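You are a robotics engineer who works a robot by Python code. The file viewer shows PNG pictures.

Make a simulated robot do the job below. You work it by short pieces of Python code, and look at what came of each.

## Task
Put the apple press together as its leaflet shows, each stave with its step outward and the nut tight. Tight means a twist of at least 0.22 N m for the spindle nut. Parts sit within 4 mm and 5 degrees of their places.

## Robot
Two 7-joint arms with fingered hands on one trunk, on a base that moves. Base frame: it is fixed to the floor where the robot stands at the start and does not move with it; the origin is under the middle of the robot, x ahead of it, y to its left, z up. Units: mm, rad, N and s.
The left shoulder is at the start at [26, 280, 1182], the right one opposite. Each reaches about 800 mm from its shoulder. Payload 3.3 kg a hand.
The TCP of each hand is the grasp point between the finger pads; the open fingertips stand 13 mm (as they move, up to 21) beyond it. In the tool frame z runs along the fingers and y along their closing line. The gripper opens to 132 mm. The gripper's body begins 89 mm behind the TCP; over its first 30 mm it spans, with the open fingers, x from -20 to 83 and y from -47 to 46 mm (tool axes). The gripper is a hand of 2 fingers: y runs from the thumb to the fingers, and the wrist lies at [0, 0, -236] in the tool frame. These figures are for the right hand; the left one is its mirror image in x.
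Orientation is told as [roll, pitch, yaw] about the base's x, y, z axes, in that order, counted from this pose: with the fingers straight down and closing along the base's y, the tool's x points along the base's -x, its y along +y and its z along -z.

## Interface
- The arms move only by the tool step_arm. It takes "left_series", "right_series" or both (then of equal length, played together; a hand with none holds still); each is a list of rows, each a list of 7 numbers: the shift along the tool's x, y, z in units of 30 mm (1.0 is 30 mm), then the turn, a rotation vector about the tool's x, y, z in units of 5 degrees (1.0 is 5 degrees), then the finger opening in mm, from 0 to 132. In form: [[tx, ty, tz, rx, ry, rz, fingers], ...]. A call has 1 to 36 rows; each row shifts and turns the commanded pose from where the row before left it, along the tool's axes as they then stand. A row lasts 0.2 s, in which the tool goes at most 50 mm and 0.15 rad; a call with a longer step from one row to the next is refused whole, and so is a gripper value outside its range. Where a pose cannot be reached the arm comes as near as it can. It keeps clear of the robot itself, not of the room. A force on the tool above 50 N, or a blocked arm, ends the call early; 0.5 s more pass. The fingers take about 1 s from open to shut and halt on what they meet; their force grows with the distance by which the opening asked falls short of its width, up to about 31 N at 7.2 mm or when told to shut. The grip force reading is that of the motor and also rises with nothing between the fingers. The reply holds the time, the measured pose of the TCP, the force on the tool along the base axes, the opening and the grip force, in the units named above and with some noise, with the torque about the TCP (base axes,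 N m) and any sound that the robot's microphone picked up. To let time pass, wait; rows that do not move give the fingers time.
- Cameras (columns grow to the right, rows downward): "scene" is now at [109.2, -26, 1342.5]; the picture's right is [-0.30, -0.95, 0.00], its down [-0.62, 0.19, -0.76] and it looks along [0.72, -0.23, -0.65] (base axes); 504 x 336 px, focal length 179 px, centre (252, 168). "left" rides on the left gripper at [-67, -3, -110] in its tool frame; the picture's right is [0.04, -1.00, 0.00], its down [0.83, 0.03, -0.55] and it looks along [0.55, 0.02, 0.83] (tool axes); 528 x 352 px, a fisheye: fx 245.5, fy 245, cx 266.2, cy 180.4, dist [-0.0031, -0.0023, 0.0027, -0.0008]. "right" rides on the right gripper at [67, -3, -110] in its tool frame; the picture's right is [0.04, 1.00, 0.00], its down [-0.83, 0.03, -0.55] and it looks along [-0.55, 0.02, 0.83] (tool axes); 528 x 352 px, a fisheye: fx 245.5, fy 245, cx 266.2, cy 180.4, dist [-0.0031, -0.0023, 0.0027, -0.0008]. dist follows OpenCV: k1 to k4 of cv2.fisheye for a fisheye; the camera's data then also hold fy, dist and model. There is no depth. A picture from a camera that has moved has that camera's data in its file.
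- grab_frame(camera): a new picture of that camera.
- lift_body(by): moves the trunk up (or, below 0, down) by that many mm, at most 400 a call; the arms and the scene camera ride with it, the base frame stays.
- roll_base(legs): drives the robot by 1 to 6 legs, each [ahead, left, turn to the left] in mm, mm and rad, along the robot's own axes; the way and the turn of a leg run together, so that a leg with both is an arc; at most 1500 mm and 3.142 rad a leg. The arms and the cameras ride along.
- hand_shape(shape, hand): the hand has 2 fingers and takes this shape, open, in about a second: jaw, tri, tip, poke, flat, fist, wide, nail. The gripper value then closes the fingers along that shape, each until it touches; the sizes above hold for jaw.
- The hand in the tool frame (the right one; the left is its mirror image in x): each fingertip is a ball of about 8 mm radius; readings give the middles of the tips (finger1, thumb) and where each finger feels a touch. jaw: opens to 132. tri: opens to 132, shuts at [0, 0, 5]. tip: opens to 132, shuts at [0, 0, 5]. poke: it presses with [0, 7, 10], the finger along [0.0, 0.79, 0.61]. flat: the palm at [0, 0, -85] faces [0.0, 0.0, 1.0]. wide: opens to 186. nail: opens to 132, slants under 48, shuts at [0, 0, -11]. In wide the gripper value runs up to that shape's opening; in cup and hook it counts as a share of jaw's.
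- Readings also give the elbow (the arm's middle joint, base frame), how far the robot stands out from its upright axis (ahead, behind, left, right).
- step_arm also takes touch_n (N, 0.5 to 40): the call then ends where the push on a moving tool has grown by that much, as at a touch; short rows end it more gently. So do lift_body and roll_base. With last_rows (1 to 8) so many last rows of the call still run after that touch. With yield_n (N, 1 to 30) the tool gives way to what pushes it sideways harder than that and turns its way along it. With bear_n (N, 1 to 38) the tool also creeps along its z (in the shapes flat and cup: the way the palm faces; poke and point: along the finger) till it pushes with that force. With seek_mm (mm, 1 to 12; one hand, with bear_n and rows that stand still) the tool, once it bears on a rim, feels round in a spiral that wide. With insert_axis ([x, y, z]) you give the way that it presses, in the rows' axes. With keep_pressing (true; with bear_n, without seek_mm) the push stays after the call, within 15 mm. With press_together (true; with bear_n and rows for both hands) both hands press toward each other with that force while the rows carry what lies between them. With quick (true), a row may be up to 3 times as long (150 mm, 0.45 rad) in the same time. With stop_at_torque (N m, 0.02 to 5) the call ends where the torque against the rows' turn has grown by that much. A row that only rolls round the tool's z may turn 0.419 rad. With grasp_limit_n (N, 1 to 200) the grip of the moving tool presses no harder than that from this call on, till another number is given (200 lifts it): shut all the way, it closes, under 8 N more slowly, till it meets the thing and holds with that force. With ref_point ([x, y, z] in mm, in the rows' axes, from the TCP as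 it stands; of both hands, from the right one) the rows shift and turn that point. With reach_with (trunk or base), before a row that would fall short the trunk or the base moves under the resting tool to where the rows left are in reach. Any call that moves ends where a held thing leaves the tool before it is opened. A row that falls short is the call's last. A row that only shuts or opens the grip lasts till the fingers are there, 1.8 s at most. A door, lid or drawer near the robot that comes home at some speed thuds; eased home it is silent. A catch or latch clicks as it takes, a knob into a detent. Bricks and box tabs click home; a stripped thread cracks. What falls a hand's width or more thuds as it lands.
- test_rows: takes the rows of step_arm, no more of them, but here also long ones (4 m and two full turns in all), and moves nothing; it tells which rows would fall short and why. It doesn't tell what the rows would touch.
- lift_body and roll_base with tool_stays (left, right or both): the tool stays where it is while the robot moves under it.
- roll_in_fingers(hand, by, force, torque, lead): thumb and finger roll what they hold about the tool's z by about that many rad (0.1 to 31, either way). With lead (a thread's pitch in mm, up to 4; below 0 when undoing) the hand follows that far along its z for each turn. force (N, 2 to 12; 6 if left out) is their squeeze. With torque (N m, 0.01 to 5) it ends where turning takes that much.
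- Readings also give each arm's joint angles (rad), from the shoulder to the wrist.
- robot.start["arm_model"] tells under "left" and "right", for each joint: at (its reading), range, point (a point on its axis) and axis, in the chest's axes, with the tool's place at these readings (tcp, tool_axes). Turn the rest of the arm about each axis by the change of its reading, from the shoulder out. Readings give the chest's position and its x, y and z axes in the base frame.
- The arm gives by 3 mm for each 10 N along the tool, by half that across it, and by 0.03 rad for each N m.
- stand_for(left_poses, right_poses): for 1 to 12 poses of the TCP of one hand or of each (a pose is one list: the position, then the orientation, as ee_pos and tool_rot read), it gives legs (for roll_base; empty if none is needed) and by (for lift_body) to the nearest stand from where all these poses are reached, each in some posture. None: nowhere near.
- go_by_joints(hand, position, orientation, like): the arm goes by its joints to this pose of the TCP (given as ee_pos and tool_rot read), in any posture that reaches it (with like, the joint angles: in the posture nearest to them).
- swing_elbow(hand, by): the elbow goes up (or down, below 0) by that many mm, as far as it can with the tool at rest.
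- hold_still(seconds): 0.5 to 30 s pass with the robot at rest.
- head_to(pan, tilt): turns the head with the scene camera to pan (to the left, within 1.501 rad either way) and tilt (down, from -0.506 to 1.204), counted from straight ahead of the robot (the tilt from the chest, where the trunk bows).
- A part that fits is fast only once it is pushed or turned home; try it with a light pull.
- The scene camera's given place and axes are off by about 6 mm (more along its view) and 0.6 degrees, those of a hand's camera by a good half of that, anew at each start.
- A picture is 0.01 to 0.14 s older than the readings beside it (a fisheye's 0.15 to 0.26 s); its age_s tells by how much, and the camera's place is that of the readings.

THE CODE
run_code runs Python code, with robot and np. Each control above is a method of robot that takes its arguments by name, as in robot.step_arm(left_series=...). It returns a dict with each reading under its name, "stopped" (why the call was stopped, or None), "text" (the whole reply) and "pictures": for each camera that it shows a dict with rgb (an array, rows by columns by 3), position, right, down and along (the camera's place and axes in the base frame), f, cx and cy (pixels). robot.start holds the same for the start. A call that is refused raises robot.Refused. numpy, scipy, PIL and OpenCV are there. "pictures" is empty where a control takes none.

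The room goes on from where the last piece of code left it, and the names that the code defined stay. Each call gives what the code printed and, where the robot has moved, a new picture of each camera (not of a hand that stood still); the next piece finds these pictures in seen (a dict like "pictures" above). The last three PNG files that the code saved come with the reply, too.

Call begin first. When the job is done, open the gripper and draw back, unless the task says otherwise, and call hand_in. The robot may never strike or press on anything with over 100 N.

Request:
begin()

```text
The code runs in /workdir/runs/start0.
time_s: 0.0
left_ee_pos: [430.9, 195.8, 1149.1]
left_tool_rot: [-0.001, 0.002, -0.001]
left_contact_force: [-0.3, 1.2, -0.9]
left_moment: [0.02, 0.03, -0.01]
left_width: 131.9
left_gripper_force: 0.2
left_shape: jaw
left_fingertips: [[0.2, 73.4, 5.8], [0.6, -75.1, 5.1]]
left_joint angles: [2.524, 0.016, -2.372, 1.138, -1.452, 1.124, -2.358]
left_elbow: [218.0, 264.4, 1403.0]
right_ee_pos: [386.5, -137.5, 1206.9]
right_tool_rot: [-0.002, 0.001, 0.002]
right_contact_force: [0.1, -0.3, 0.2]
right_moment: [0.01, 0.0, -0.01]
right_width: 131.8
right_gripper_force: 0.1
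right_shape: jaw
right_fingertips: [[0.0, 73.8, 4.7], [0.3, -73.9, 5.3]]
right_joint angles: [2.733, -0.213, -2.546, 1.108, -1.365, 1.489, 0.829]
right_elbow: [165.2, -203.2, 1427.6]
trunk travel left (down, up): [-463.0, 298.0]
robot x, y, heading: [4.7, 1.2, 0.002]
stands out: [522.0, 280.0, 345.0, 342.0]
chest position: [9.7, -0.0, 1182.1]
chest axes: [[0.9995, 0.0, -0.0329], [0.0, 1.0, -0.0003], [0.0329, 0.0003, 0.9995]]
head pan, tilt: [-0.302, 0.707]
at 0 s; pictures: scene, right, left
```

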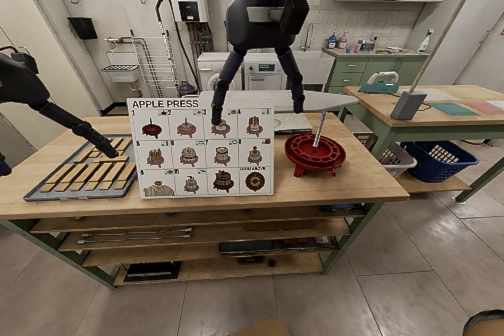

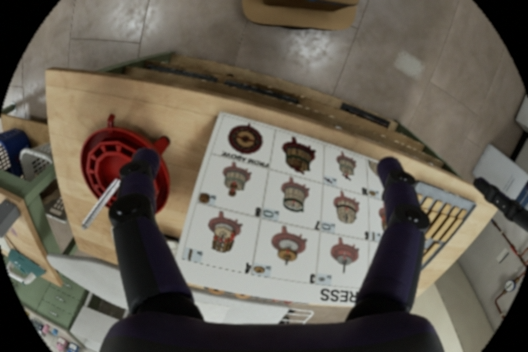

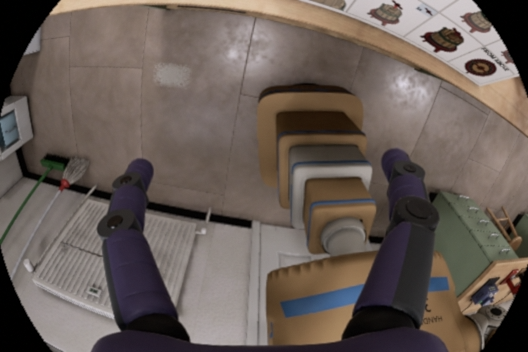

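```python
import cv2, os, json
from PIL import Image
print(os.getcwd(), os.listdir('.'))
s=robot.start
for k,v in s.items():
    if k not in('pictures','text'): print(k, v)
for k,p in s['pictures'].items():
    print(k,{kk:(vv if kk!='rgb' else vv.shape) for kk,vv in p.items()})
def up(img,box=None,s=3,name='a.png',rot=False):
    if box is not None:
        x0,y0,x1,y1=box; img=img[y0:y1,x0:x1]
    im=cv2.resize(np.asarray(img,dtype=np.uint8),None,fx=s,fy=s,interpolation=cv2.INTER_CUBIC)
    if rot: im=im[::-1,::-1]
    Image.fromarray(im).save(name)
up(s['pictures']['scene']['rgb'],(0,70,420,230),4,'a.png')
up(s['pictures']['right']['rgb'],None,3,'b.png',True)
```

```text
/workdir/runs/start0 ['now.json', '.link', '.new', '.mark', '.shown', 'printed.txt', 'pics']
stopped None
time_s 0.0
left_ee_pos [430.9, 195.8, 1149.1]
left_tool_rot [-0.001, 0.002, -0.001]
left_contact_force [-0.3, 1.2, -0.9]
left_moment [0.02, 0.03, -0.01]
left_width 131.9
left_gripper_force 0.2
left_shape jaw
left_fingertips [[0.2, 73.4, 5.8], [0.6, -75.1, 5.1]]
left_joint angles [2.524, 0.016, -2.372, 1.138, -1.452, 1.124, -2.358]
left_elbow [218.0, 264.4, 1403.0]
right_ee_pos [386.5, -137.5, 1206.9]
right_tool_rot [-0.002, 0.001, 0.002]
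right_contact_force [0.1, -0.3, 0.2]
right_moment [0.01, 0.0, -0.01]
right_width 131.8
right_gripper_force 0.1
right_shape jaw
right_fingertips [[0.0, 73.8, 4.7], [0.3, -73.9, 5.3]]
right_joint angles [2.733, -0.213, -2.546, 1.108, -1.365, 1.489, 0.829]
right_elbow [165.2, -203.2, 1427.6]
trunk travel left (down, up) [-463.0, 298.0]
robot x, y, heading [4.7, 1.2, 0.002]
stands out [522.0, 280.0, 345.0, 342.0]
chest position [9.7, -0.0, 1182.1]
chest axes [[0.9995, 0.0, -0.0329], [0.0, 1.0, -0.0003], [0.0329, 0.0003, 0.9995]]
head pan, tilt [-0.302, 0.707]
arm_model {'left': {'at': [2.52444, 0.01553, -2.3719, 1.13795, -1.45176, 1.12329, -2.35777], 'range': [[-1.15192, 2.96706], [-0.40143, 2.56563], [-2.56563, 2.56563], [0.03491, 2.51327], [-1.46608, 1.46608], [-2.00713, 2.00713], [-3.00197, 3.00197]], 'point': [[15.6, 213.8, 0.9], [15.6, 279.8, 1.0], [65.9, 281.1, 72.4], [200.1, 264.6, 227.6], [362.3, 149.4, 248.5], [408.4, 194.6, 219.5], [410.3, 194.7, 164.6]], 'axis': [[0.0, -1.0, -0.0003], [-0.8177, -0.0002, 0.5757], [-0.5756, -0.0152, -0.8176], [0.5626, 0.7182, -0.4095], [-0.2736, -0.3056, -0.912], [-0.7078, 0.706, -0.0242], [-0.0351, -0.001, 0.9994]], 'slides': [False, False, False, False, False, False, False], 'tcp': [416.7, 194.9, -16.7], 'tool_axes': [[-0.9994, 0.0, -0.0351], [0.0, 1.0, 0.001], [0.0351, 0.001, -0.9994]]}, 'right': {'at': [2.73266, -0.21363, -2.54731, 1.10759, -1.36537, 1.48842, 0.82903], 'range': [[-1.15192, 2.96706], [-0.40143, 2.56563], [-2.56563, 2.56563], [0.03491, 2.51327], [-1.46608, 1.46608], [-2.00713, 2.00713], [-3.00197, 3.00197]], 'point': [[15.7, -214.6, 0.8], [15.7, -280.6, 0.8], [49.3, -262.1, 79.2], [148.1, -203.5, 250.0], [309.5, -89.3, 280.5], [361.7, -137.0, 276.5], [363.6, -137.0, 221.6]], 'axis': [[0.0, -1.0, -0.0003], [0.919,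 0.0001, -0.3943], [0.3854, 0.2118, 0.8981], [-0.5839, 0.8096, 0.0596], [0.0255, -0.0551, 0.9982], [0.6753, 0.7371, 0.0234], [0.0353, -0.0006, -0.9994]], 'slides': [False, False, False, False, False, False, False], 'tcp': [370.0, -137.1, 40.3], 'tool_axes': [[-0.9994, 0.0002, -0.0353], [0.0002, 1.0, -0.0006], [0.0353, -0.0006, -0.9994]]}}
scene {'position': array([ 109.2,  -26. , 1342.5]), 'right': array([-0.2968, -0.9549,  0.0014]), 'down': array([-0.6229,  0.1924, -0.7583]), 'along': array([ 0.7239, -0.2259, -0.6519]), 'f': 179.2, 'cx': 252.0, 'cy': 168.0, 'age_s': 0.027, 'rgb': (336, 504, 3)}
right {'position': array([ 320.6, -137.8, 1316.1]), 'right': array([-4.100e-02,  9.992e-01, -4.000e-04]), 'down': array([0.8326, 0.0344, 0.5529]), 'along': array([ 0.5524,  0.0224, -0.8333]), 'f': 245.5, 'cx': 266.2, 'cy': 180.4, 'fy': 245.0, 'dist': array([-0.0031, -0.0023,  0.0027, -0.0008]), 'model': 'fisheye', 'age_s': 0.209, 'rgb': (352, 528, 3)}
left {'position': array([ 499.6,  193.4, 1259. ]), 'right': array([-4.120e-02, -9.992e-01, -4.000e-04]), 'down': array([-0.8317,  0.034 ,  0.5542]), 'along': array([-0.5537,  0.0232, -0.8324]), 'f': 245.5, 'cx': 266.2, 'cy': 180.4, 'fy': 245.0, 'dist': array([-0.0031, -0.0023,  0.0027, -0.0008]), 'model': 'fisheye', 'age_s': 0.186, 'rgb': (352, 528, 3)}
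at 0 s; pictures: a.png, b.png
```

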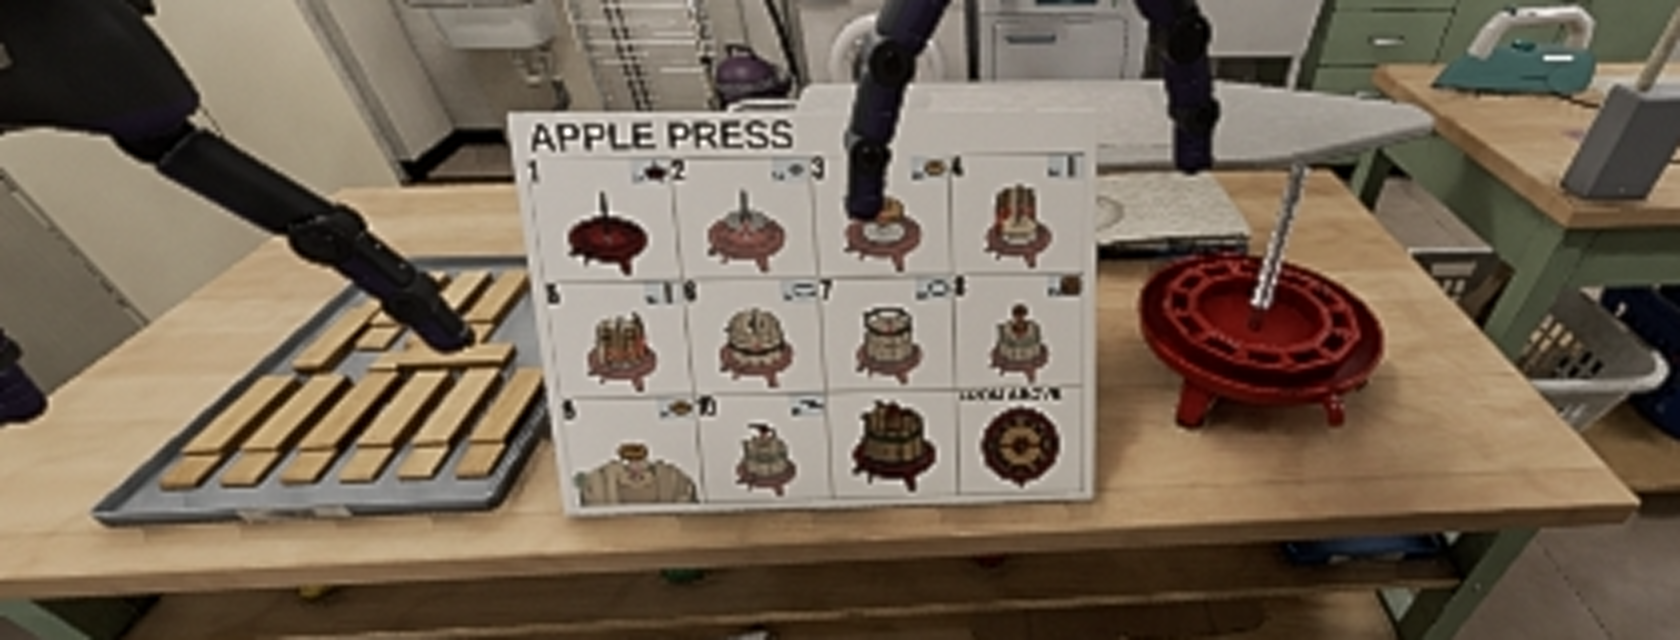

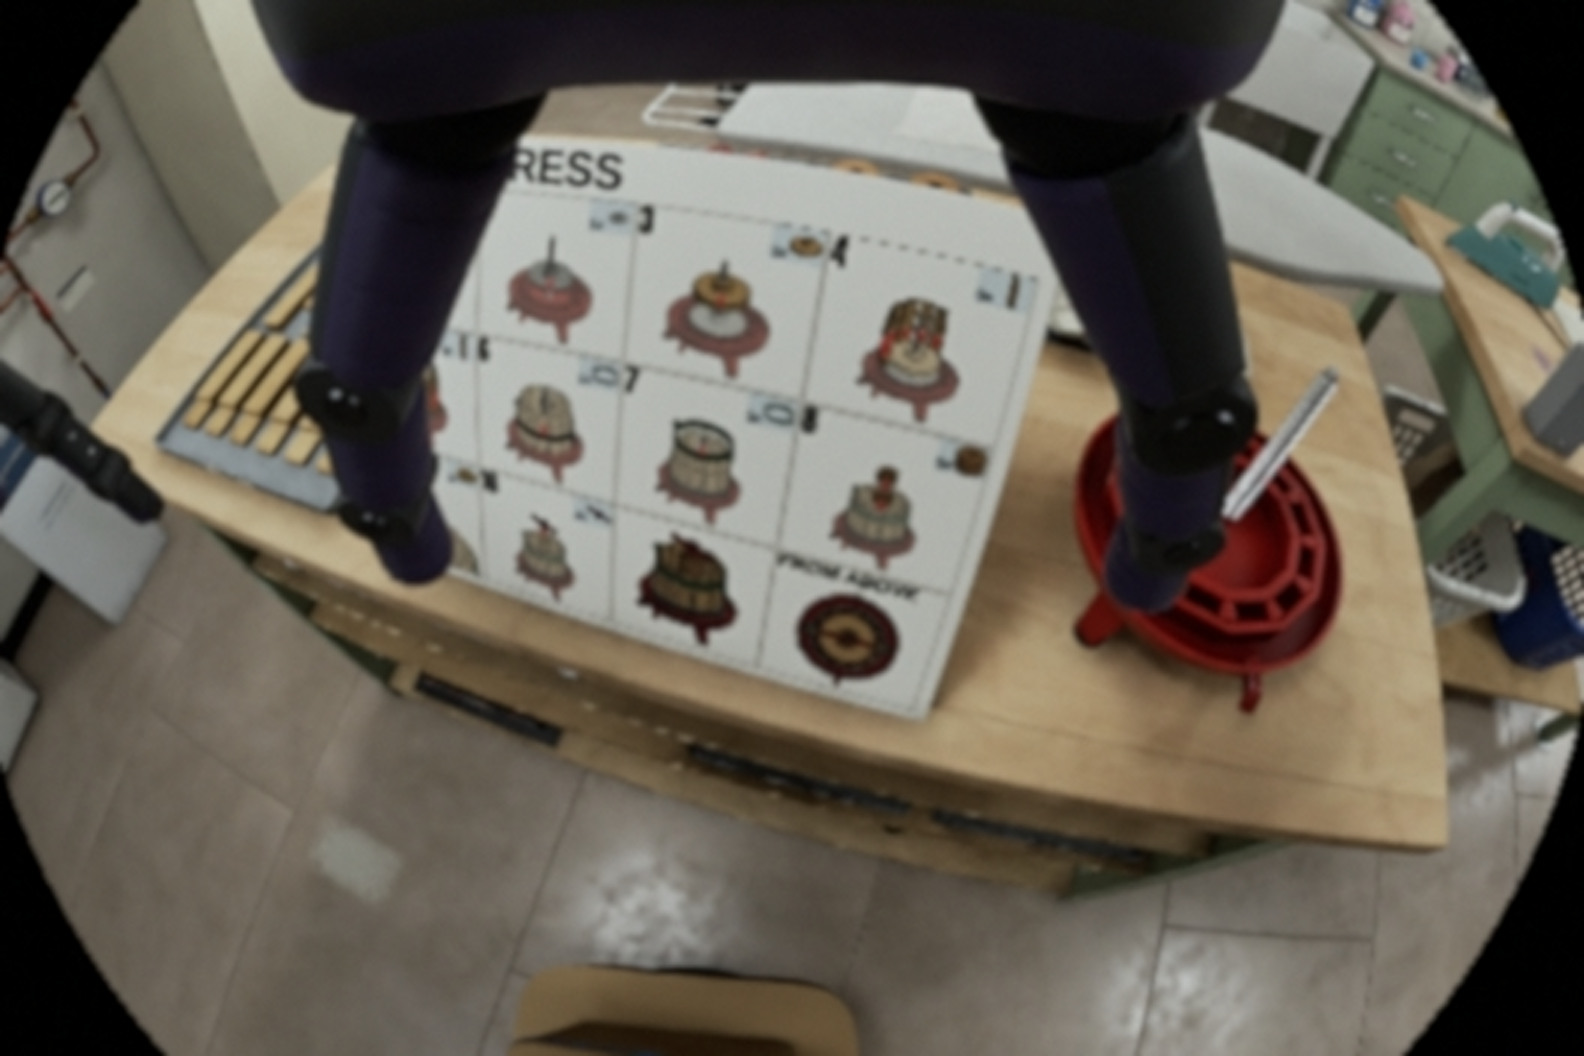

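```python
lib = r'''
import numpy as np, cv2, pickle
from PIL import Image, ImageDraw
from scipy.spatial.transform import Rotation as Rot
from scipy.optimize import least_squares
np.set_printoptions(precision=2,suppress=True,linewidth=160)
R0=np.diag([-1.,1,-1])
def rpy2R(rpy): return Rot.from_euler('xyz',rpy).as_matrix()@R0
def R2rpy(R): return Rot.from_matrix(R@R0.T).as_euler('xyz')
def camR(p): return np.array([p['right'],p['down'],p['along']]).T
def ray(p,u,v):
    u=np.asarray(u,float);v=np.asarray(v,float)
    x=(u-p['cx'])/p['f']; y=(v-p['cy'])/p.get('fy',p['f'])
    if p.get('model')=='fisheye':
        td=np.hypot(x,y)+1e-12; k=p['dist']; t=td.copy()
        for i in range(8):
            t=td/(1+k[0]*t**2+k[1]*t**4+k[2]*t**6+k[3]*t**8)
        d=np.stack([np.sin(t)*x/td,np.sin(t)*y/td,np.cos(t)],-1)
    else:
        d=np.stack([x,y,np.ones_like(x)],-1); d=d/np.linalg.norm(d,axis=-1,keepdims=True)
    return d@camR(p).T
def proj(p,P):
    c=(np.asarray(P,float)-p['position'])@camR(p)
    if p.get('model')=='fisheye':
        r=np.hypot(c[...,0],c[...,1])+1e-12; t=np.arctan2(r,c[...,2]); k=p['dist']
        td=t*(1+k[0]*t**2+k[1]*t**4+k[2]*t**6+k[3]*t**8)
        return np.stack([p['cx']+p['f']*td*c[...,0]/r,p['cy']+p['fy']*td*c[...,1]/r],-1)
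    z=np.where(c[...,2]>1e-3,c[...,2],1e-3)
    return np.stack([p['cx']+p['f']*c[...,0]/z,p['cy']+p['f']*c[...,1]/z],-1)
def onz(p,u,v,z):
    d=ray(p,u,v); return p['position']+d*((z-p['position'][2])/d[...,2])[...,None]
def tri(obs):
    A=np.zeros((3,3));b=np.zeros(3)
    for p,u,v in obs:
        d=ray(p,u,v);M=np.eye(3)-np.outer(d,d);A+=M;b+=M@p['position']
    P=np.linalg.solve(A,b)
    return P,[float(np.round(np.linalg.norm(proj(p,P)-[u,v]),1)) for p,u,v in obs]
def save(im,name): Image.fromarray(np.asarray(im,np.uint8)).save(name)
def up(img,box=None,s=3,name='a.png',rot=False,grid=0,pts=None):
    if isinstance(img,dict): img=img['rgb']
    x0=y0=0
    if box is not None:
        x0,y0,x1,y1=box; img=img[y0:y1,x0:x1]
    im=cv2.resize(np.asarray(img,dtype=np.uint8),None,fx=s,fy=s,interpolation=cv2.INTER_CUBIC)
    if pts is not None:
        for q in np.reshape(pts,(-1,2)):
            cv2.circle(im,(int((q[0]-x0+.5)*s),int((q[1]-y0+.5)*s)),2,(0,255,255),-1)
    if grid:
        for x in range(-(-x0//grid)*grid,x0+img.shape[1],grid):
            X=int((x-x0+.5)*s); cv2.line(im,(X,0),(X,8),(255,255,0),1); cv2.putText(im,str(x),(X-12,22),0,.45,(255,255,0),1)
        for y in range(-(-y0//grid)*grid,y0+img.shape[0],grid):
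            Y=int((y-y0+.5)*s); cv2.line(im,(0,Y),(8,Y),(255,255,0),1); cv2.putText(im,str(y),(10,Y+4),0,.45,(255,255,0),1)
    if rot: im=im[::-1,::-1]
    if name: save(im,name)
    return im
def plane_view(p,O,ex,ey,w,h,s):
    # picture of plane: pixel (i,j) = O+ex*i/s+ey*j/s
    I,J=np.meshgrid(np.arange(int(w*s))/s,np.arange(int(h*s))/s)
    P=np.asarray(O)+I[...,None]*np.asarray(ex)+J[...,None]*np.asarray(ey)
    uv=proj(p,P).astype(np.float32)
    return cv2.remap(np.asarray(p['rgb'],np.uint8),uv[...,0],uv[...,1],cv2.INTER_CUBIC)
'''
open('lib.py','w').write(lib); exec(lib)
S0=robot.start['pictures']['scene'];H0=robot.start['pictures']['right']
def sc(x,y): return (S0,x/4,y/4+70)
def hc(x,y): return (H0,528-x/3,352-y/3)
for n,a,b in [('leaf BR',(1095,498),(925,718)),('table FR',(1637,500),(1445,815)),('spindle top',(1300,165),(1330,375)),('tray FL',(95,515),(158,440)),('table BR',(1335,172),(1345,305)),('foot',(1187,425),(1088,642)),('spout',(1335,422),(1248,707)),('leaf 4',(956,167),(838,250))]:
    print(n,tri([sc(*a),hc(*b)]))
```

```text
leaf BR (array([ 459.49, -213.85,  891.54]), [1.0, 1.7])
table FR (array([ 354.16, -705.32,  835.21]), [1.5, 1.5])
spindle top (array([ 541.89, -390.56, 1119.91]), [0.3, 0.5])
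tray FL (array([696.76, 577.11, 868.64]), [3.8, 2.8])
table BR (array([ 885.11, -738.96,  924.86]), [0.8, 1.0])
foot (array([ 504.78, -320.7 ,  904.4 ]), [1.1, 2.0])
spout (array([ 442.4 , -414.  ,  937.95]), [0.2, 0.4])
leaf 4 (array([ 599.08, -144.97, 1121.97]), [2.5, 5.2])
at 0 s; pictures: none, as the robot has not moved
```

```python
for z in (870,890):
    print(z)
    for n,a in [('FR',(1637,500)),('BR',(1335,172)),('front l',(0,583)),('BL',(340,188)),('tray FL',(95,520)),('trayFR',(500,505)),('leafBL',(566,515)),('leafBR',(1095,498))]:
        print(n,onz(*sc(*a),z))
    print(onz(*hc(1445,815),z),onz(*hc(85,440),z),onz(*hc(1345,305),z))
im=plane_view(S0,[1400,1000,880],[0,-1,0],[-1,0,0],1900,1300,.6)
im2=plane_view(H0,[1400,1000,880],[0,-1,0],[-1,0,0],1900,1300,.6)
save(im,'a.png');save(im2,'b.png')
```

```text
870
FR [ 337.51 -665.23  870.  ]
BR [ 989.44 -839.5   870.  ]
front l [647.6  618.88 870.  ]
BL [1381.5   632.13  870.  ]
tray FL [702.42 587.6  870.  ]
trayFR [620.61 268.34 870.  ]
leafBL [592.05 212.96 870.  ]
leafBR [ 477.72 -219.82  870.  ]
[ 352.78 -658.34  870.  ] [689.8  722.02 870.  ] [ 962.79 -816.77  870.  ]
890
FR [ 327.84 -638.18  890.  ]
BR [ 952.18 -805.07  890.  ]
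front l [624.81 591.59 890.  ]
BL [1327.65  604.27  890.  ]
tray FL [677.31 561.62 890.  ]
trayFR [598.96 255.88 890.  ]
leafBL [571.61 202.85 890.  ]
leafBR [ 462.12 -211.62  890.  ]
[ 351.34 -635.    890.  ] [673.25 683.47 890.  ] [ 934.   -786.33  890.  ]
at 0 s; pictures: a.png, b.png
```

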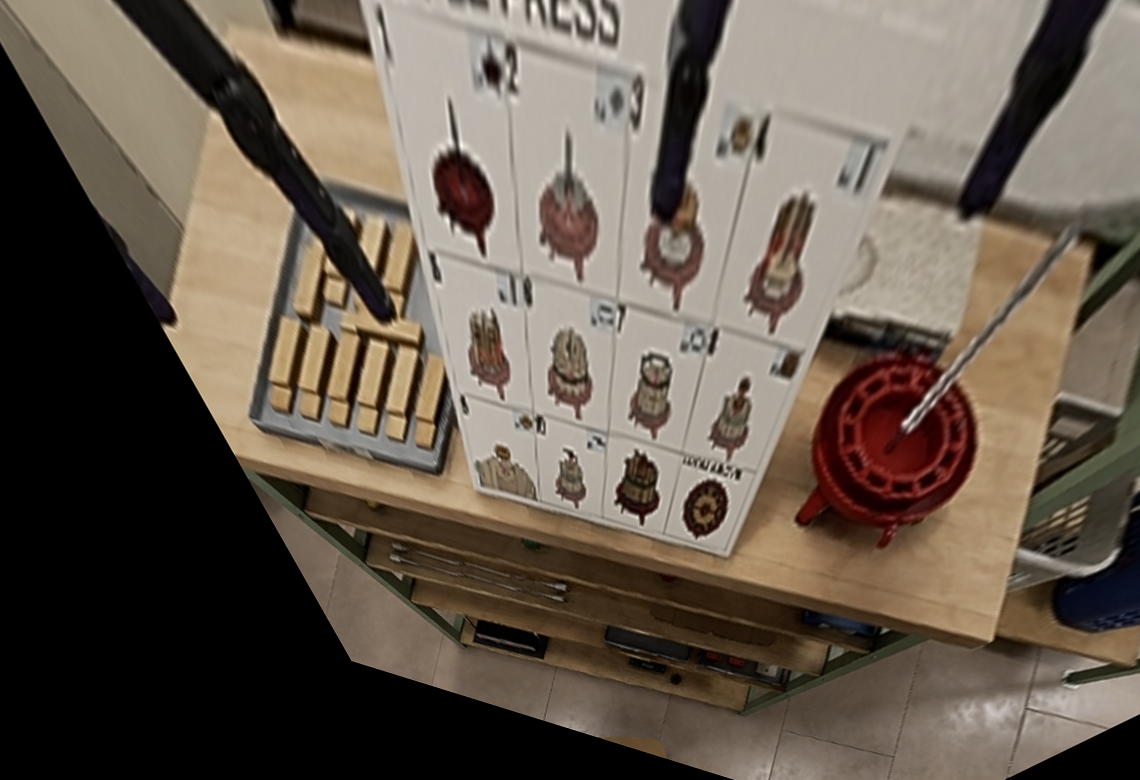

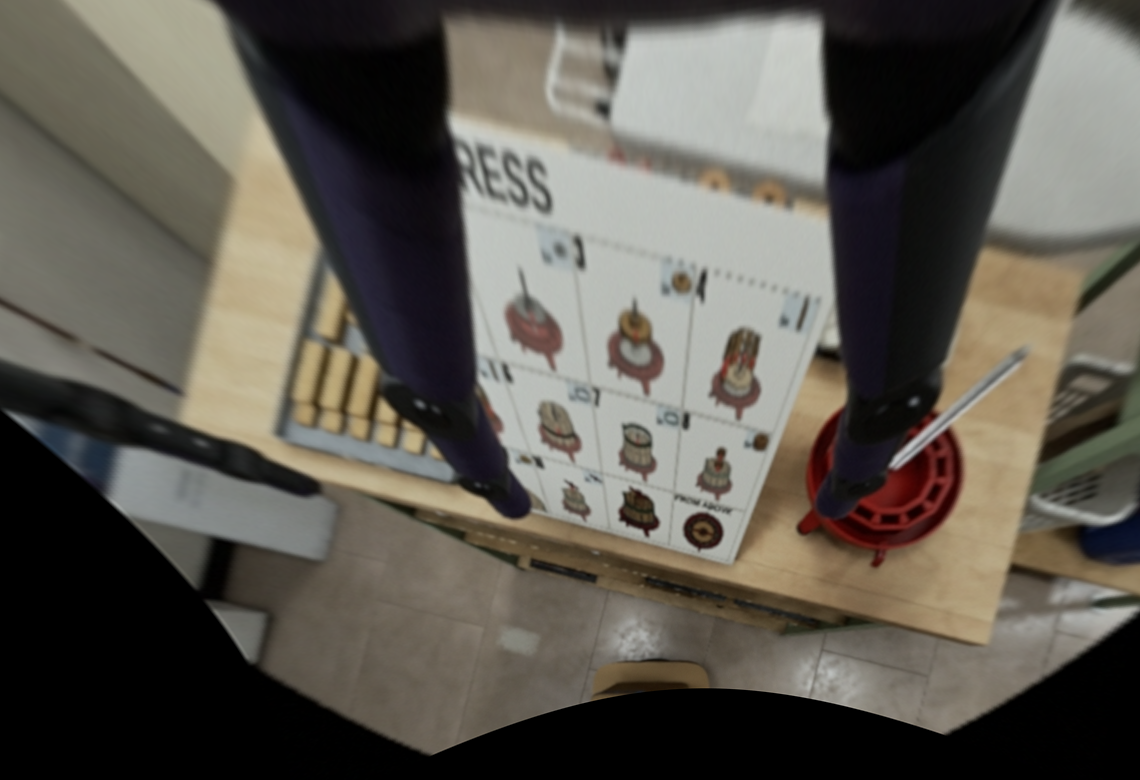

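```python
lib2 = r'''
ST={'r':None}
def upd(r):
    if ST['r'] is None: ST['r']={}
    ST['r'].update({k:v for k,v in r.items() if k not in('pictures',)})
    return r
def pose(h):
    r=ST['r']; return np.array(r[h+'_ee_pos'],float), rpy2R(r[h+'_tool_rot'])
GR={'left':132.,'right':132.}
def rows_between(p0,Ra,p1,Rb,g0,g1,v=30.,w=0.12,nmin=1):
    rv=Rot.from_matrix(Ra.T@Rb).as_rotvec(); ang=np.linalg.norm(rv); d=np.linalg.norm(p1-p0)
    n=max(nmin,int(np.ceil(d/v)),int(np.ceil(ang/w)),1)
    rows=[];Rc=Ra.copy();dR=Rot.from_rotvec(rv/n).as_matrix()
    for i in range(n):
        t=Rc.T@((p1-p0)/n)
        rows.append(list(t/30)+list(rv/n/np.radians(5))+[float(g0+(g1-g0)*(i+1)/n)])
        Rc=Rc@dR
    return [[float(x) for x in r] for r in rows]
def path_rows(h,wps,v=30.,w=0.12,g=None,start=None):
    p,R=pose(h) if start is None else start
    g0=GR[h] if g is None else g; rows=[]
    for wp in wps:
        p1=np.array(wp[0],float) if wp[0] is not None else p; R1=wp[1] if len(wp)>1 and wp[1] is not None else R
        rows+=rows_between(p,R,p1,R1,g0,g0,v,w); p,R=p1,R1
    return rows
def rep(r,h):
    print(h,'t',r['time_s'],'pos',T_(r[h+'_ee_pos']),'rpy',np.degrees(R2rpy(TR.T@rpy2R(r[h+'_tool_rot']))).round(1),'F',(TR.T@np.array(r[h+'_contact_force'])).round(1),'M',(TR.T@np.array(r[h+'_moment'])).round(2),'w',r[h+'_width'],'gf',r[h+'_gripper_force'],'STOP:',r['stopped'],*[ (k,r[k]) for k in r if 'sound' in k or 'hear' in k])
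def run(h,rows,quiet=False,**kw):
    r=None
    for i in range(0,len(rows),36):
        r=upd(robot.step_arm(**{h+'_series':rows[i:i+36]},**kw)); GR[h]=rows[i:i+36][-1][6]
        if r['stopped']: break
    if not quiet or r['stopped']: rep(r,h)
    return r
def test(h,rows):
    r=robot.test_rows(**{h+'_series':rows}); return r['text']
def mv(h,p=None,R=None,v=30.,w=0.12,g=None,quiet=False,**kw):
    return run(h,path_rows(h,[(p,R)],v,w,g),quiet,**kw)
def grip(h,g,n=1,**kw): return run(h,[[0,0,0,0,0,0,float(g)]]*n,**kw)
def still(s=0.5):
    return upd(robot.hold_still(seconds=s))
def snap(c):
    r=robot.grab_frame(camera=c); upd(r); return r['pictures'][c]
TA=-0.243
TR=Rot.from_euler('z',TA).as_matrix()
def B_(p): return np.asarray(p,float)@TR.T
def T_(p): return np.asarray(p,float)@TR
def RT(roll=0,pitch=0,yaw=0): return TR@rpy2R(np.radians([roll,pitch,yaw]))
def tocam(p):
    q=dict(p)
    for k in('position','right','down','along'): q[k]=T_(p[k])
    return q
def snapT(c): return tocam(snap(c))
'''
open('lib2.py','w').write(lib2); exec(lib2)
upd(robot.start)
r=upd(robot.lift_body(by=220)); print(r['text'])
r=upd(robot.roll_base(legs=[[0,0,-0.245]])); print(r['text'])
r=upd(robot.head_to(pan=0,tilt=0.8))
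```

```text
time_s: 3.0
left_ee_pos: [430.0, 194.5, 1367.2]
left_tool_rot: [-0.001, 0.004, -0.001]
left_contact_force: [-0.3, 0.7, -0.1]
left_moment: [0.0, -0.02, 0.01]
left_width: 131.9
left_gripper_force: 0.1
left_shape: jaw
left_fingertips: [[0.2, 73.4, 5.8], [0.6, -75.1, 5.1]]
left_joint angles: [2.583, -0.007, -2.555, 1.264, -1.049, 1.23, -2.079]
left_elbow: [195.5, 265.4, 1635.8]
right_ee_pos: [386.4, -137.4, 1426.6]
right_tool_rot: [-0.002, 0.001, 0.002]
right_contact_force: [0.0, -0.1, -0.3]
right_moment: [-0.02, -0.02, -0.01]
right_width: 131.8
right_gripper_force: 0.1
right_shape: jaw
right_fingertips: [[0.0, 73.8, 4.7], [0.3, -73.9, 5.3]]
right_joint angles: [2.737, -0.169, -2.55, 1.189, -1.101, 1.466, 1.079]
right_elbow: [154.1, -215.1, 1655.1]
trunk travel left (down, up): [-683.0, 78.0]
robot x, y, heading: [4.7, 1.2, 0.002]
stands out: [522.0, 280.0, 342.0, 340.0]
chest position: [6.0, 0.7, 1400.6]
chest axes: [[1.0, 0.0, -0.0045], [0.0, 1.0, -0.0003], [0.0045, 0.0003, 1.0]]
head pan, tilt: [-0.302, 0.707]
time_s: 4.5
left_ee_pos: [465.5, 85.1, 1367.3]
left_tool_rot: [0.001, 0.003, -0.247]
left_contact_force: [0.0, -0.1, -0.5]
left_moment: [0.02, 0.01, 0.02]
left_width: 131.9
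left_gripper_force: 0.0
left_shape: jaw
left_fingertips: [[0.2, 73.4, 5.8], [0.6, -75.1, 5.1]]
left_joint angles: [2.585, -0.007, -2.555, 1.262, -1.049, 1.23, -2.079]
left_elbow: [250.6, 206.8, 1637.0]
right_ee_pos: [341.6, -225.7, 1426.4]
right_tool_rot: [-0.001, 0.002, -0.248]
right_contact_force: [-0.6, -0.2, 0.0]
right_moment: [0.0, 0.01, 0.02]
right_width: 131.8
right_gripper_force: 0.0
right_shape: jaw
right_fingertips: [[0.0, 73.8, 4.7], [0.3, -73.9, 5.3]]
right_joint angles: [2.737, -0.171, -2.552, 1.189, -1.1, 1.468, 1.079]
right_elbow: [95.1, -246.6, 1655.3]
trunk travel left (down, up): [-683.0, 78.0]
robot x, y, heading: [-1.9, 3.5, -0.249]
stands out: [522.0, 290.0, 343.0, 339.0]
chest position: [5.9, 0.2, 1400.7]
chest axes: [[0.9696, -0.2447, -0.0044], [0.2447, 0.9696, -0.0007], [0.0045, -0.0004, 1.0]]
head pan, tilt: [-0.302, 0.707]
at 6 s; pictures: scene, right, left
```

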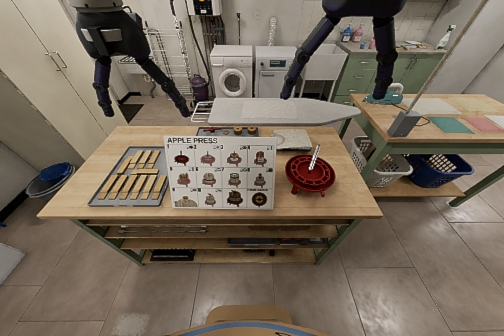

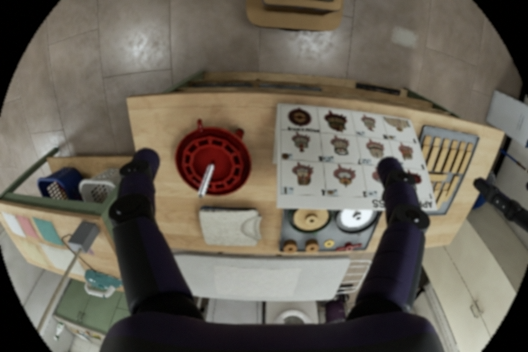

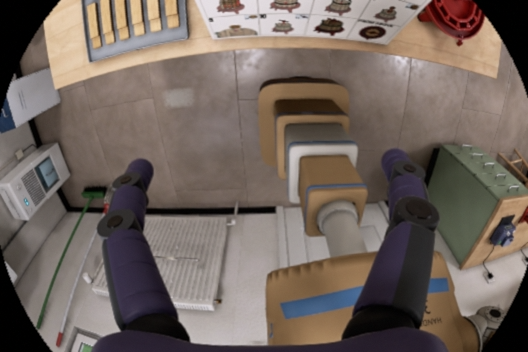

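```python
S1=seen['scene'];H1=seen['right'];L1=seen['left']
up(H1,(120,80,520,290),4,'a.png',grid=20)
up(S1,(30,100,400,240),4,'b.png',grid=20)
up(L1,(30,0,528,110),3,'c.png',grid=20)
```

```text
at 6 s; pictures: a.png, b.png, c.png
```

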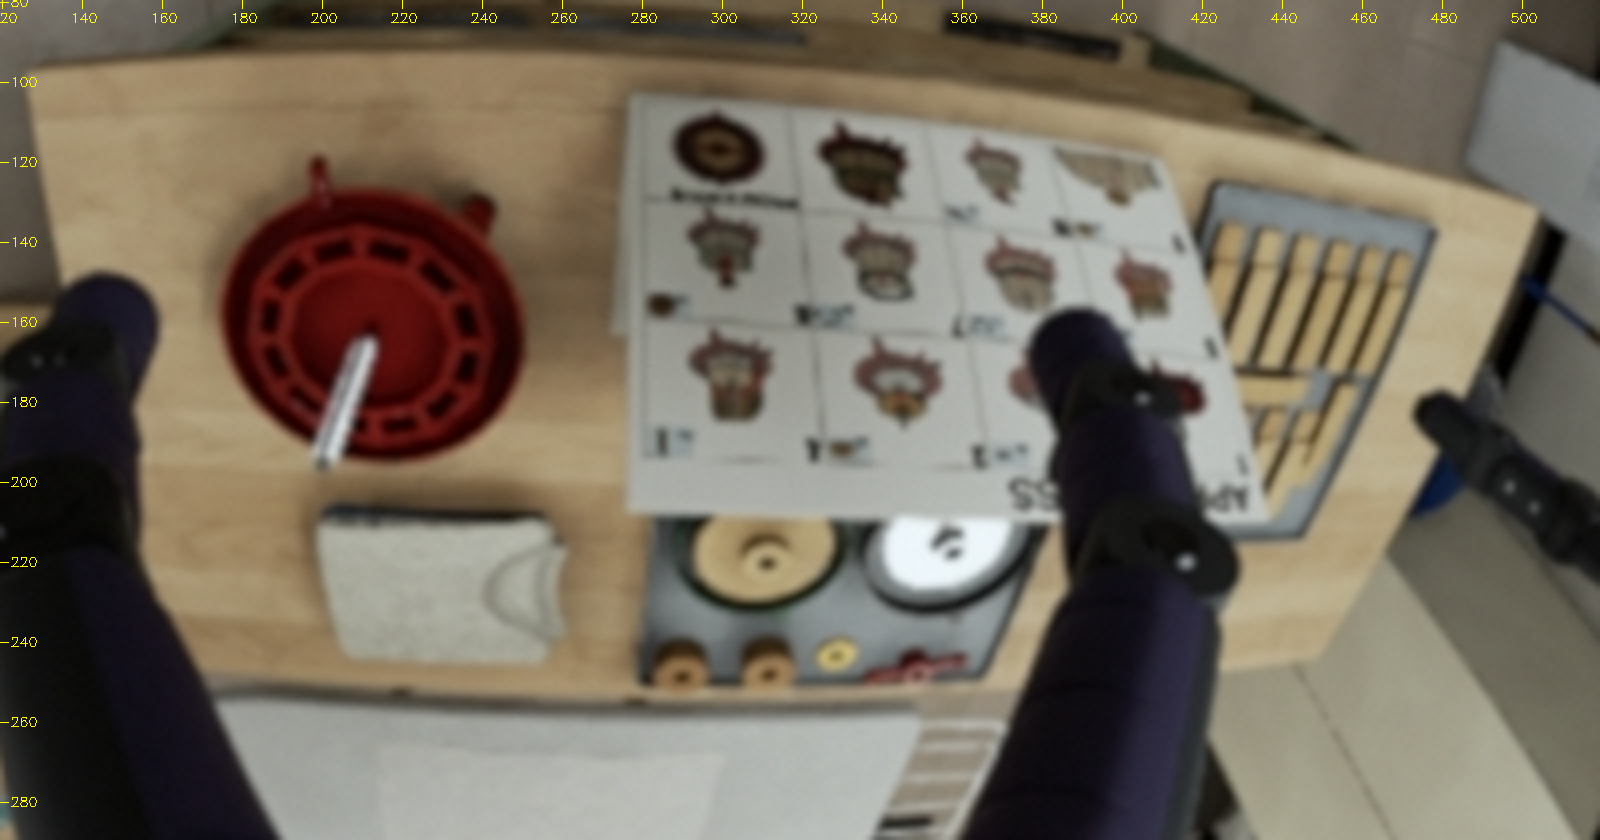

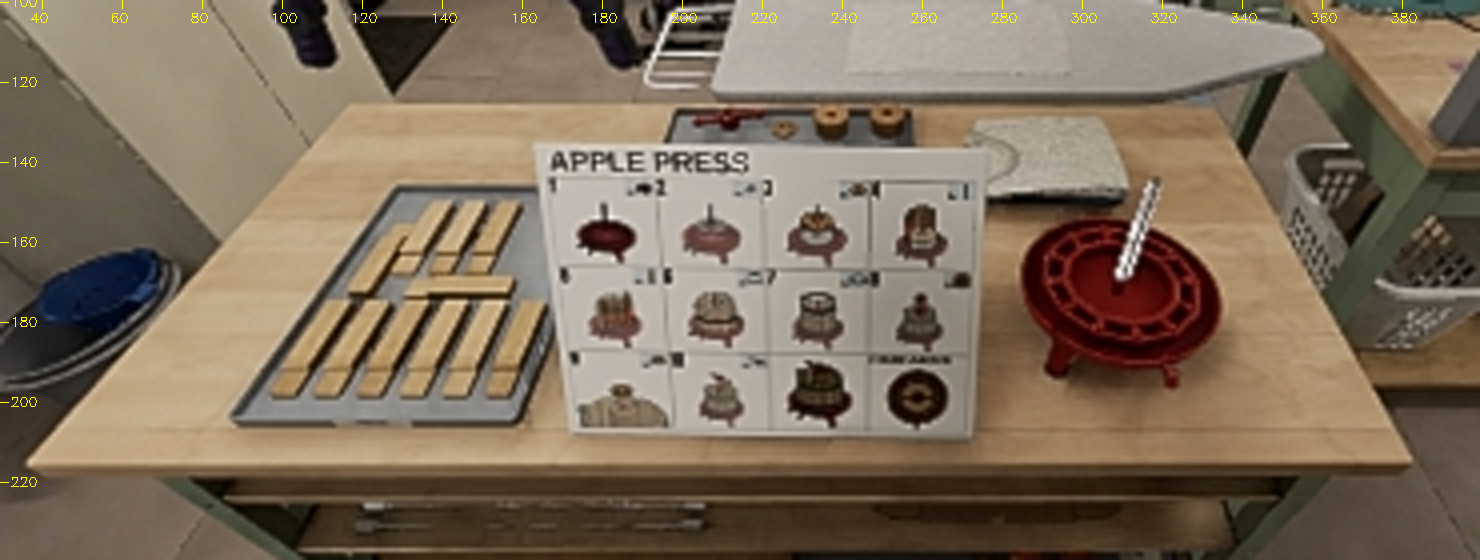

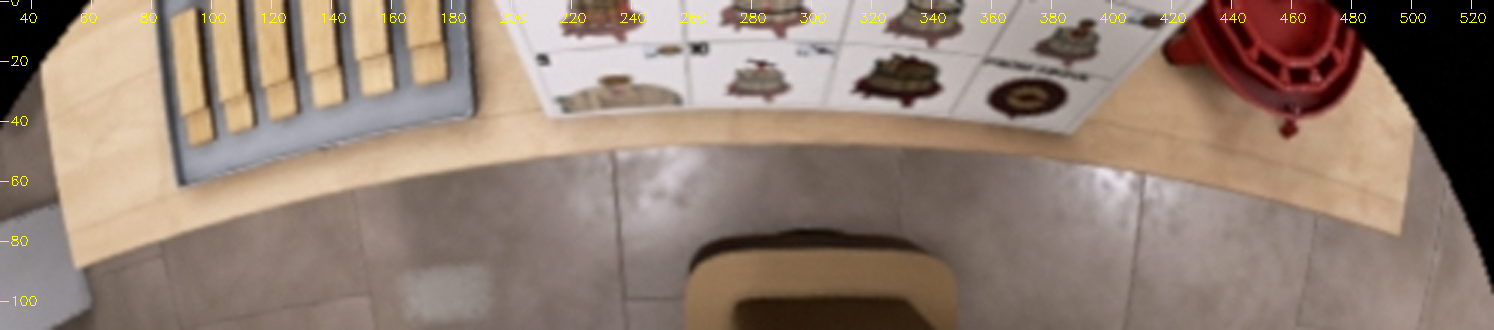

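```python
s1,h1,l1,s0,h0=[tocam(x) for x in (S1,H1,L1,S0,H0)]
def a_(x,y): return (h1,120+x/4-.5,80+y/4-.5)
def b_(x,y): return (s1,30+x/4-.5,100+y/4-.5)
def c_(x,y): return (l1,30+x/3-.5,y/3-.5)
def sc(x,y): return (s0,x/4-.5,y/4+70-.5)
def hc(x,y): return (h0,528-x/3-.5,352-y/3-.5)
for n,o in [('table FR',[a_(28,68),b_(1410,463),c_(1400,235),sc(1637,500)]),('table FL',[a_(1540,208),b_(26,463),c_(77,268)]),
 ('table BL',[a_(1315,655),b_(350,103)]),
 ('leaf BR',[a_(630,94),b_(973,437),c_(1072,134),sc(1095,498),hc(925,718)]),('leaf BL',[a_(1158,158),b_(573,433),c_(553,116),sc(566,515)]),
 ('leaf TR',[a_(628,511),b_(987,150),sc(1100,112)]),('leaf TL',[a_(1271,520),b_(535,143),sc(509,113)]),
 ('spindle top',[a_(324,462),b_(1155,181),sc(1300,165),hc(1330,375)]),('spindle bot',[a_(368,340),b_(1121,277),sc(1260,306)]),
 ('tray FL',[a_(1436,230),b_(232,417),c_(178,186)]),('tray BL',[a_(1303,537),b_(397,185)]),
 ('block1',[a_(682,677),b_(887,112)]),('block2',[a_(768,676),b_(831,113)]),('washer',[a_(837,656),b_(783,128)]),('nut',[a_(917,672),b_(729,117)]),
 ]:
    print(n,tri(o))
```

```text
table FR (array([ 470.92, -540.63,  892.5 ]), [2.4, 1.8, 0.7, 1.2])
table FL (array([477.16, 876.77, 873.76]), [2.0, 6.4, 2.8])
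table BL (array([1185.76,  933.63,  843.06]), [3.4, 3.5])
leaf BR (array([496.8 , -97.38, 895.75]), [3.4, 2.5, 1.2, 1.7, 2.2])
leaf BL (array([504.48, 320.38, 893.71]), [4.5, 3.1, 4.2, 4.3])
leaf TR (array([ 646.86,  -99.18, 1152.26]), [5.1, 2.2, 1.0])
leaf TL (array([ 656.7 ,  326.07, 1152.08]), [5.6, 2.3, 3.6])
spindle top (array([ 657.41, -270.78, 1102.1 ]), [3.9, 2.3, 1.6, 4.9])
spindle bot (array([ 656.54, -268.4 ,  969.31]), [4.2, 1.8, 1.1])
tray FL (array([522.98, 685.18, 889.18]), [2.7, 5.2, 2.3])
tray BL (array([928.54, 718.42, 871.58]), [3.4, 3.1])
block1 (array([1075.03,   -8.04,  904.53]), [3.7, 2.4])
block2 (array([1086.16,   82.74,  894.61]), [3.7, 2.5])
washer (array([1097.58,  165.68,  857.9 ]), [3.5, 2.4])
nut (array([1111.95,  257.37,  870.86]), [3.0, 2.1])
at 6 s; pictures: none, as the robot has not moved
```

```python
r=upd(robot.roll_base(legs=[[0,330,0]])); print(r['robot x, y, heading'],r['stopped'])
r=upd(robot.lift_body(by=-130)); print(r['chest position'],r['stopped'])
CAMT={'right':np.array([67,-3,-110.]),'left':np.array([-67,-3,-110.])}
def leafpose(y,s,D=180):
    c=np.array([500,y,892.])+s*np.array([.5,0,.866])+D*np.array([-.866,0,.5])
    R=RT(0,-26.5,0)
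    return B_(c)-R@CAMT['right'],R
print(T_(RT(0,-26.5,0)[:,2]))
wps=[leafpose(y,s) for s,ys in((220,(-43,60,163,265)),(135,(265,163,60,-43)),(50,(-43,60,163,265))) for y in ys]
rows=path_rows('right',wps,v=200,w=1)
print(test('right',rows))
```

```text
[82.4, 323.8, -0.243] None
[86.2, 318.5, 1271.9] None
[ 0.45  0.   -0.89]
every row is in reach
right fingertips at the last pose, as now bent (base frame): [[547.0, 216.0, 953.0], [511.0, 73.0, 953.0]]
at 10 s; pictures: scene, right, left
```

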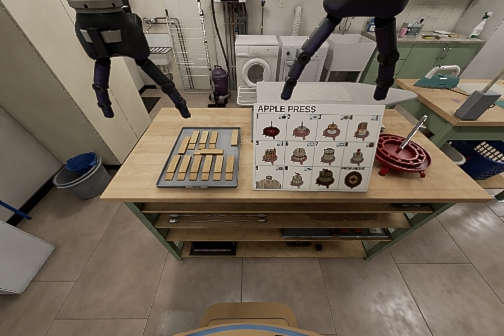

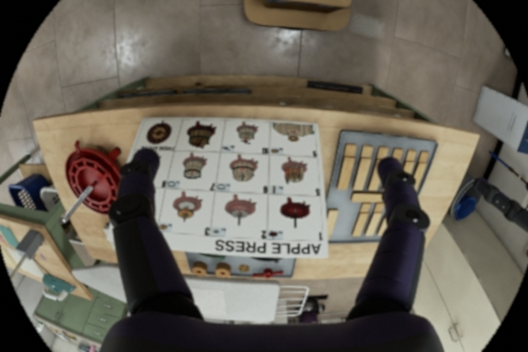

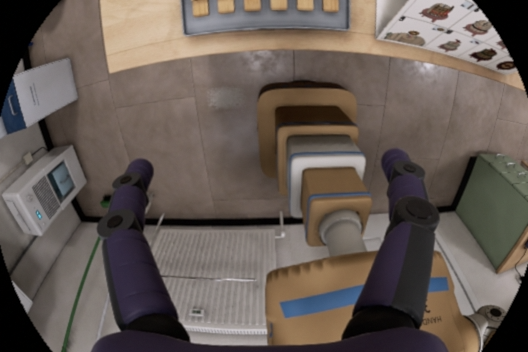

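```python
LP={}
def leafshot(y,s,D=180):
    p,R=leafpose(y,s,D); r=mv('right',p,R,v=35)
    still(0.5)
    LP[(y,s)]=snapT('right')
    return LP[(y,s)]
p,R=leafpose(60,220,250); mv('right',p,R)
for y in (-43,60,163,265): leafshot(y,220)
def panel(y,s,k=6,W=130,H=120):
    upv=np.array([.5,0,.866])
    O=np.array([500,y+W/2,892.])+(s+H/2)*upv
    return plane_view(LP[(y,s)],O,[0,-1,0],-upv,W,H,k)
save(np.hstack([panel(265,220),panel(163,220)]),'a.png');save(np.hstack([panel(60,220),panel(-43,220)]),'b.png')
```

```text
right t 12.8 pos [ 501.23   61.92 1139.3 ] rpy [  0.2 -26.5  -0. ] F [ 0.3  0.1 -0.1] M [0.03 0.01 0.02] w 131.8 gf 0.1 STOP: None
right t 14.1 pos [ 560.49  -40.01 1104.2 ] rpy [  0.4 -26.4   0.1] F [-0.7 -0.2 -0.9] M [-0.02 -0.01  0.  ] w 131.8 gf 0.0 STOP: None
right t 15.6 pos [ 565.75   65.55 1104.3 ] rpy [ -0.5 -26.4   0.1] F [-1.2  0.   0. ] M [-0.02  0.01  0.01] w 131.8 gf 0.1 STOP: None
right t 17.4 pos [ 564.08  164.97 1103.6 ] rpy [ -0.2 -26.4   0.1] F [-0.2 -0.5  0.5] M [-0.    0.02  0.01] w 131.8 gf 0.0 STOP: None
right t 19.5 pos [ 565.03  267.1  1102.8 ] rpy [  0.3 -26.7  -0.1] F [-0.  -0.2  0.1] M [ 0.02  0.   -0.02] w 131.8 gf 0.2 STOP: None
at 20 s; pictures: scene, right, a.png, b.png
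```

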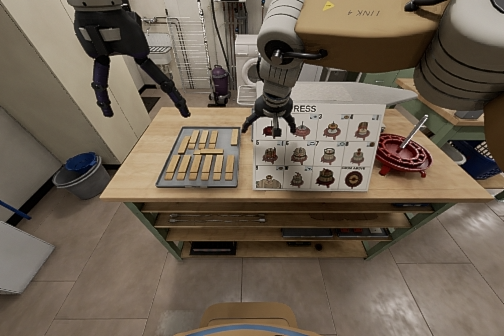

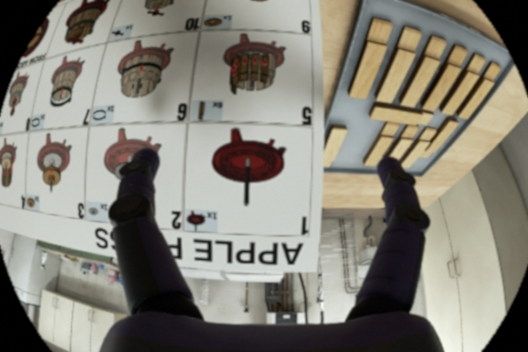

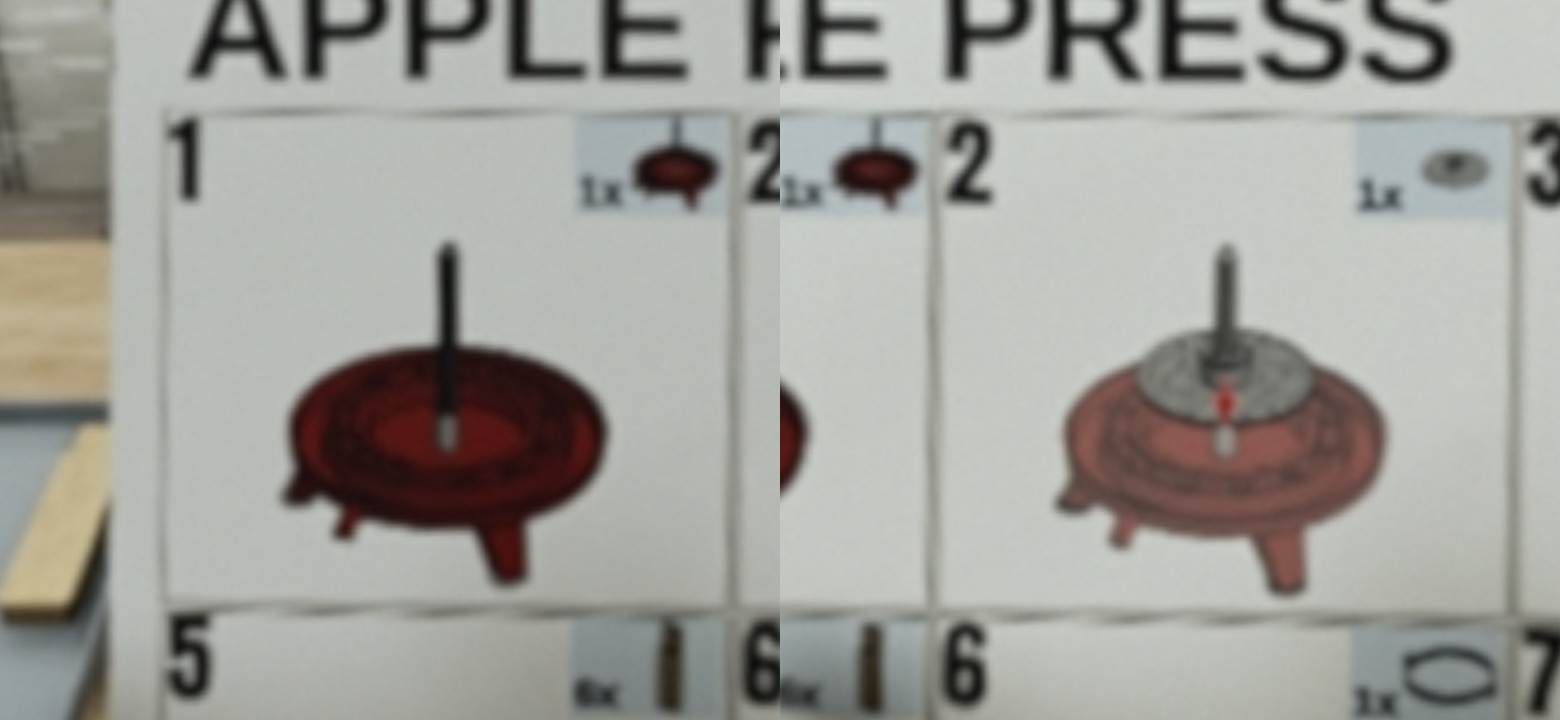

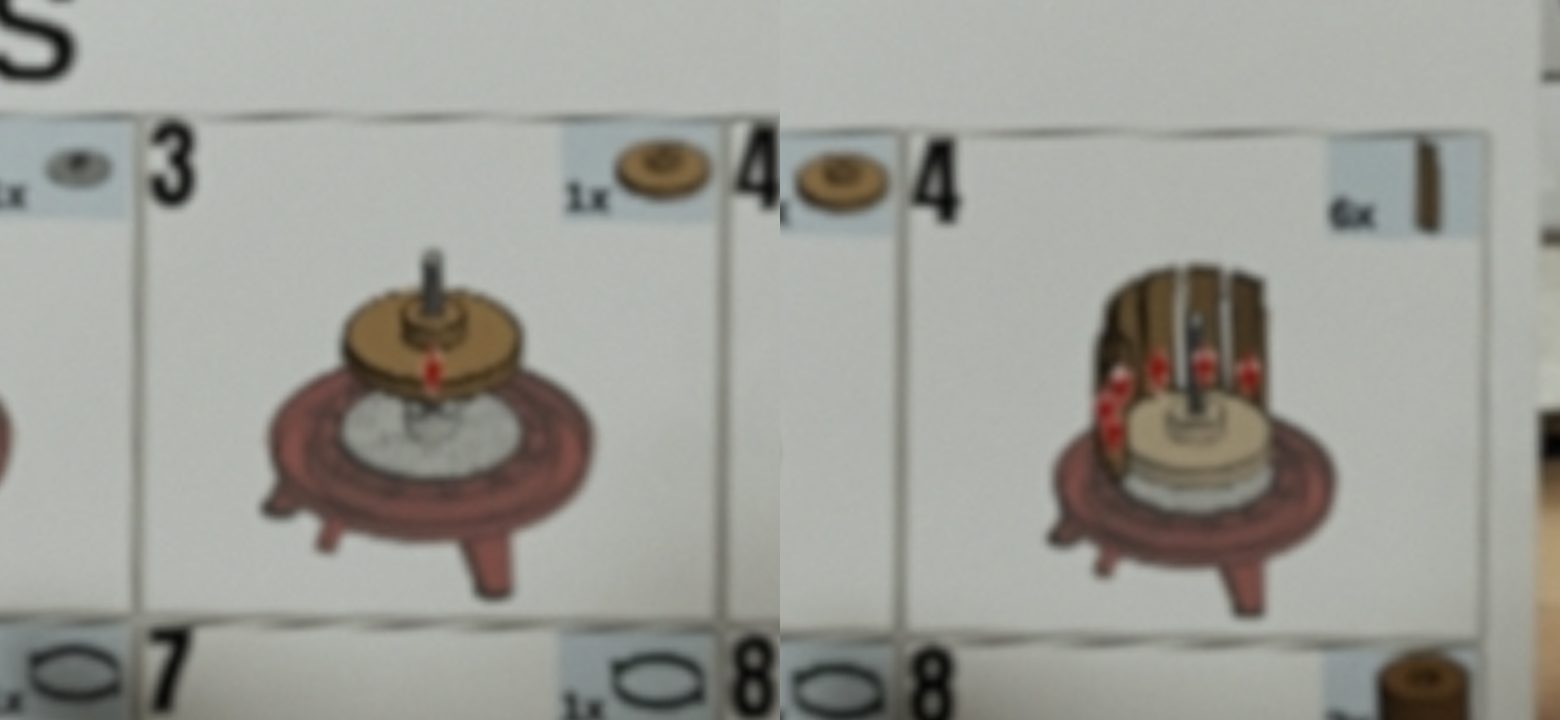

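```python
for y in (265,163,60,-43): leafshot(y,130,170)
save(np.hstack([panel(265,130),panel(163,130)]),'a.png');save(np.hstack([panel(60,130),panel(-43,130)]),'b.png')
```

```text
right t 21.1 pos [ 525.26  267.96 1021.4 ] rpy [  0.1 -26.8  -0.1] F [ 0.6 -0.  -0.1] M [-0.01 -0.01  0.01] w 131.8 gf 0.0 STOP: None
right t 22.6 pos [ 527.14  164.78 1021.6 ] rpy [  0.1 -26.3   0.1] F [-0.7 -0.2  0.3] M [ 0.01  0.02 -0.02] w 131.8 gf 0.1 STOP: None
right t 24.8 pos [ 526.04   63.64 1022.6 ] rpy [ -0.  -26.7  -0.1] F [-0.6 -0.2 -1. ] M [0.03 0.01 0.04] w 131.8 gf 0.1 STOP: None
right t 26.5 pos [ 527.78  -38.54 1019.9 ] rpy [ -0.3 -26.5   0.3] F [-0.2  0.5 -0.7] M [ 0.   -0.02  0.03] w 131.8 gf 0.0 STOP: None
at 27 s; pictures: scene, right, a.png, b.png
```

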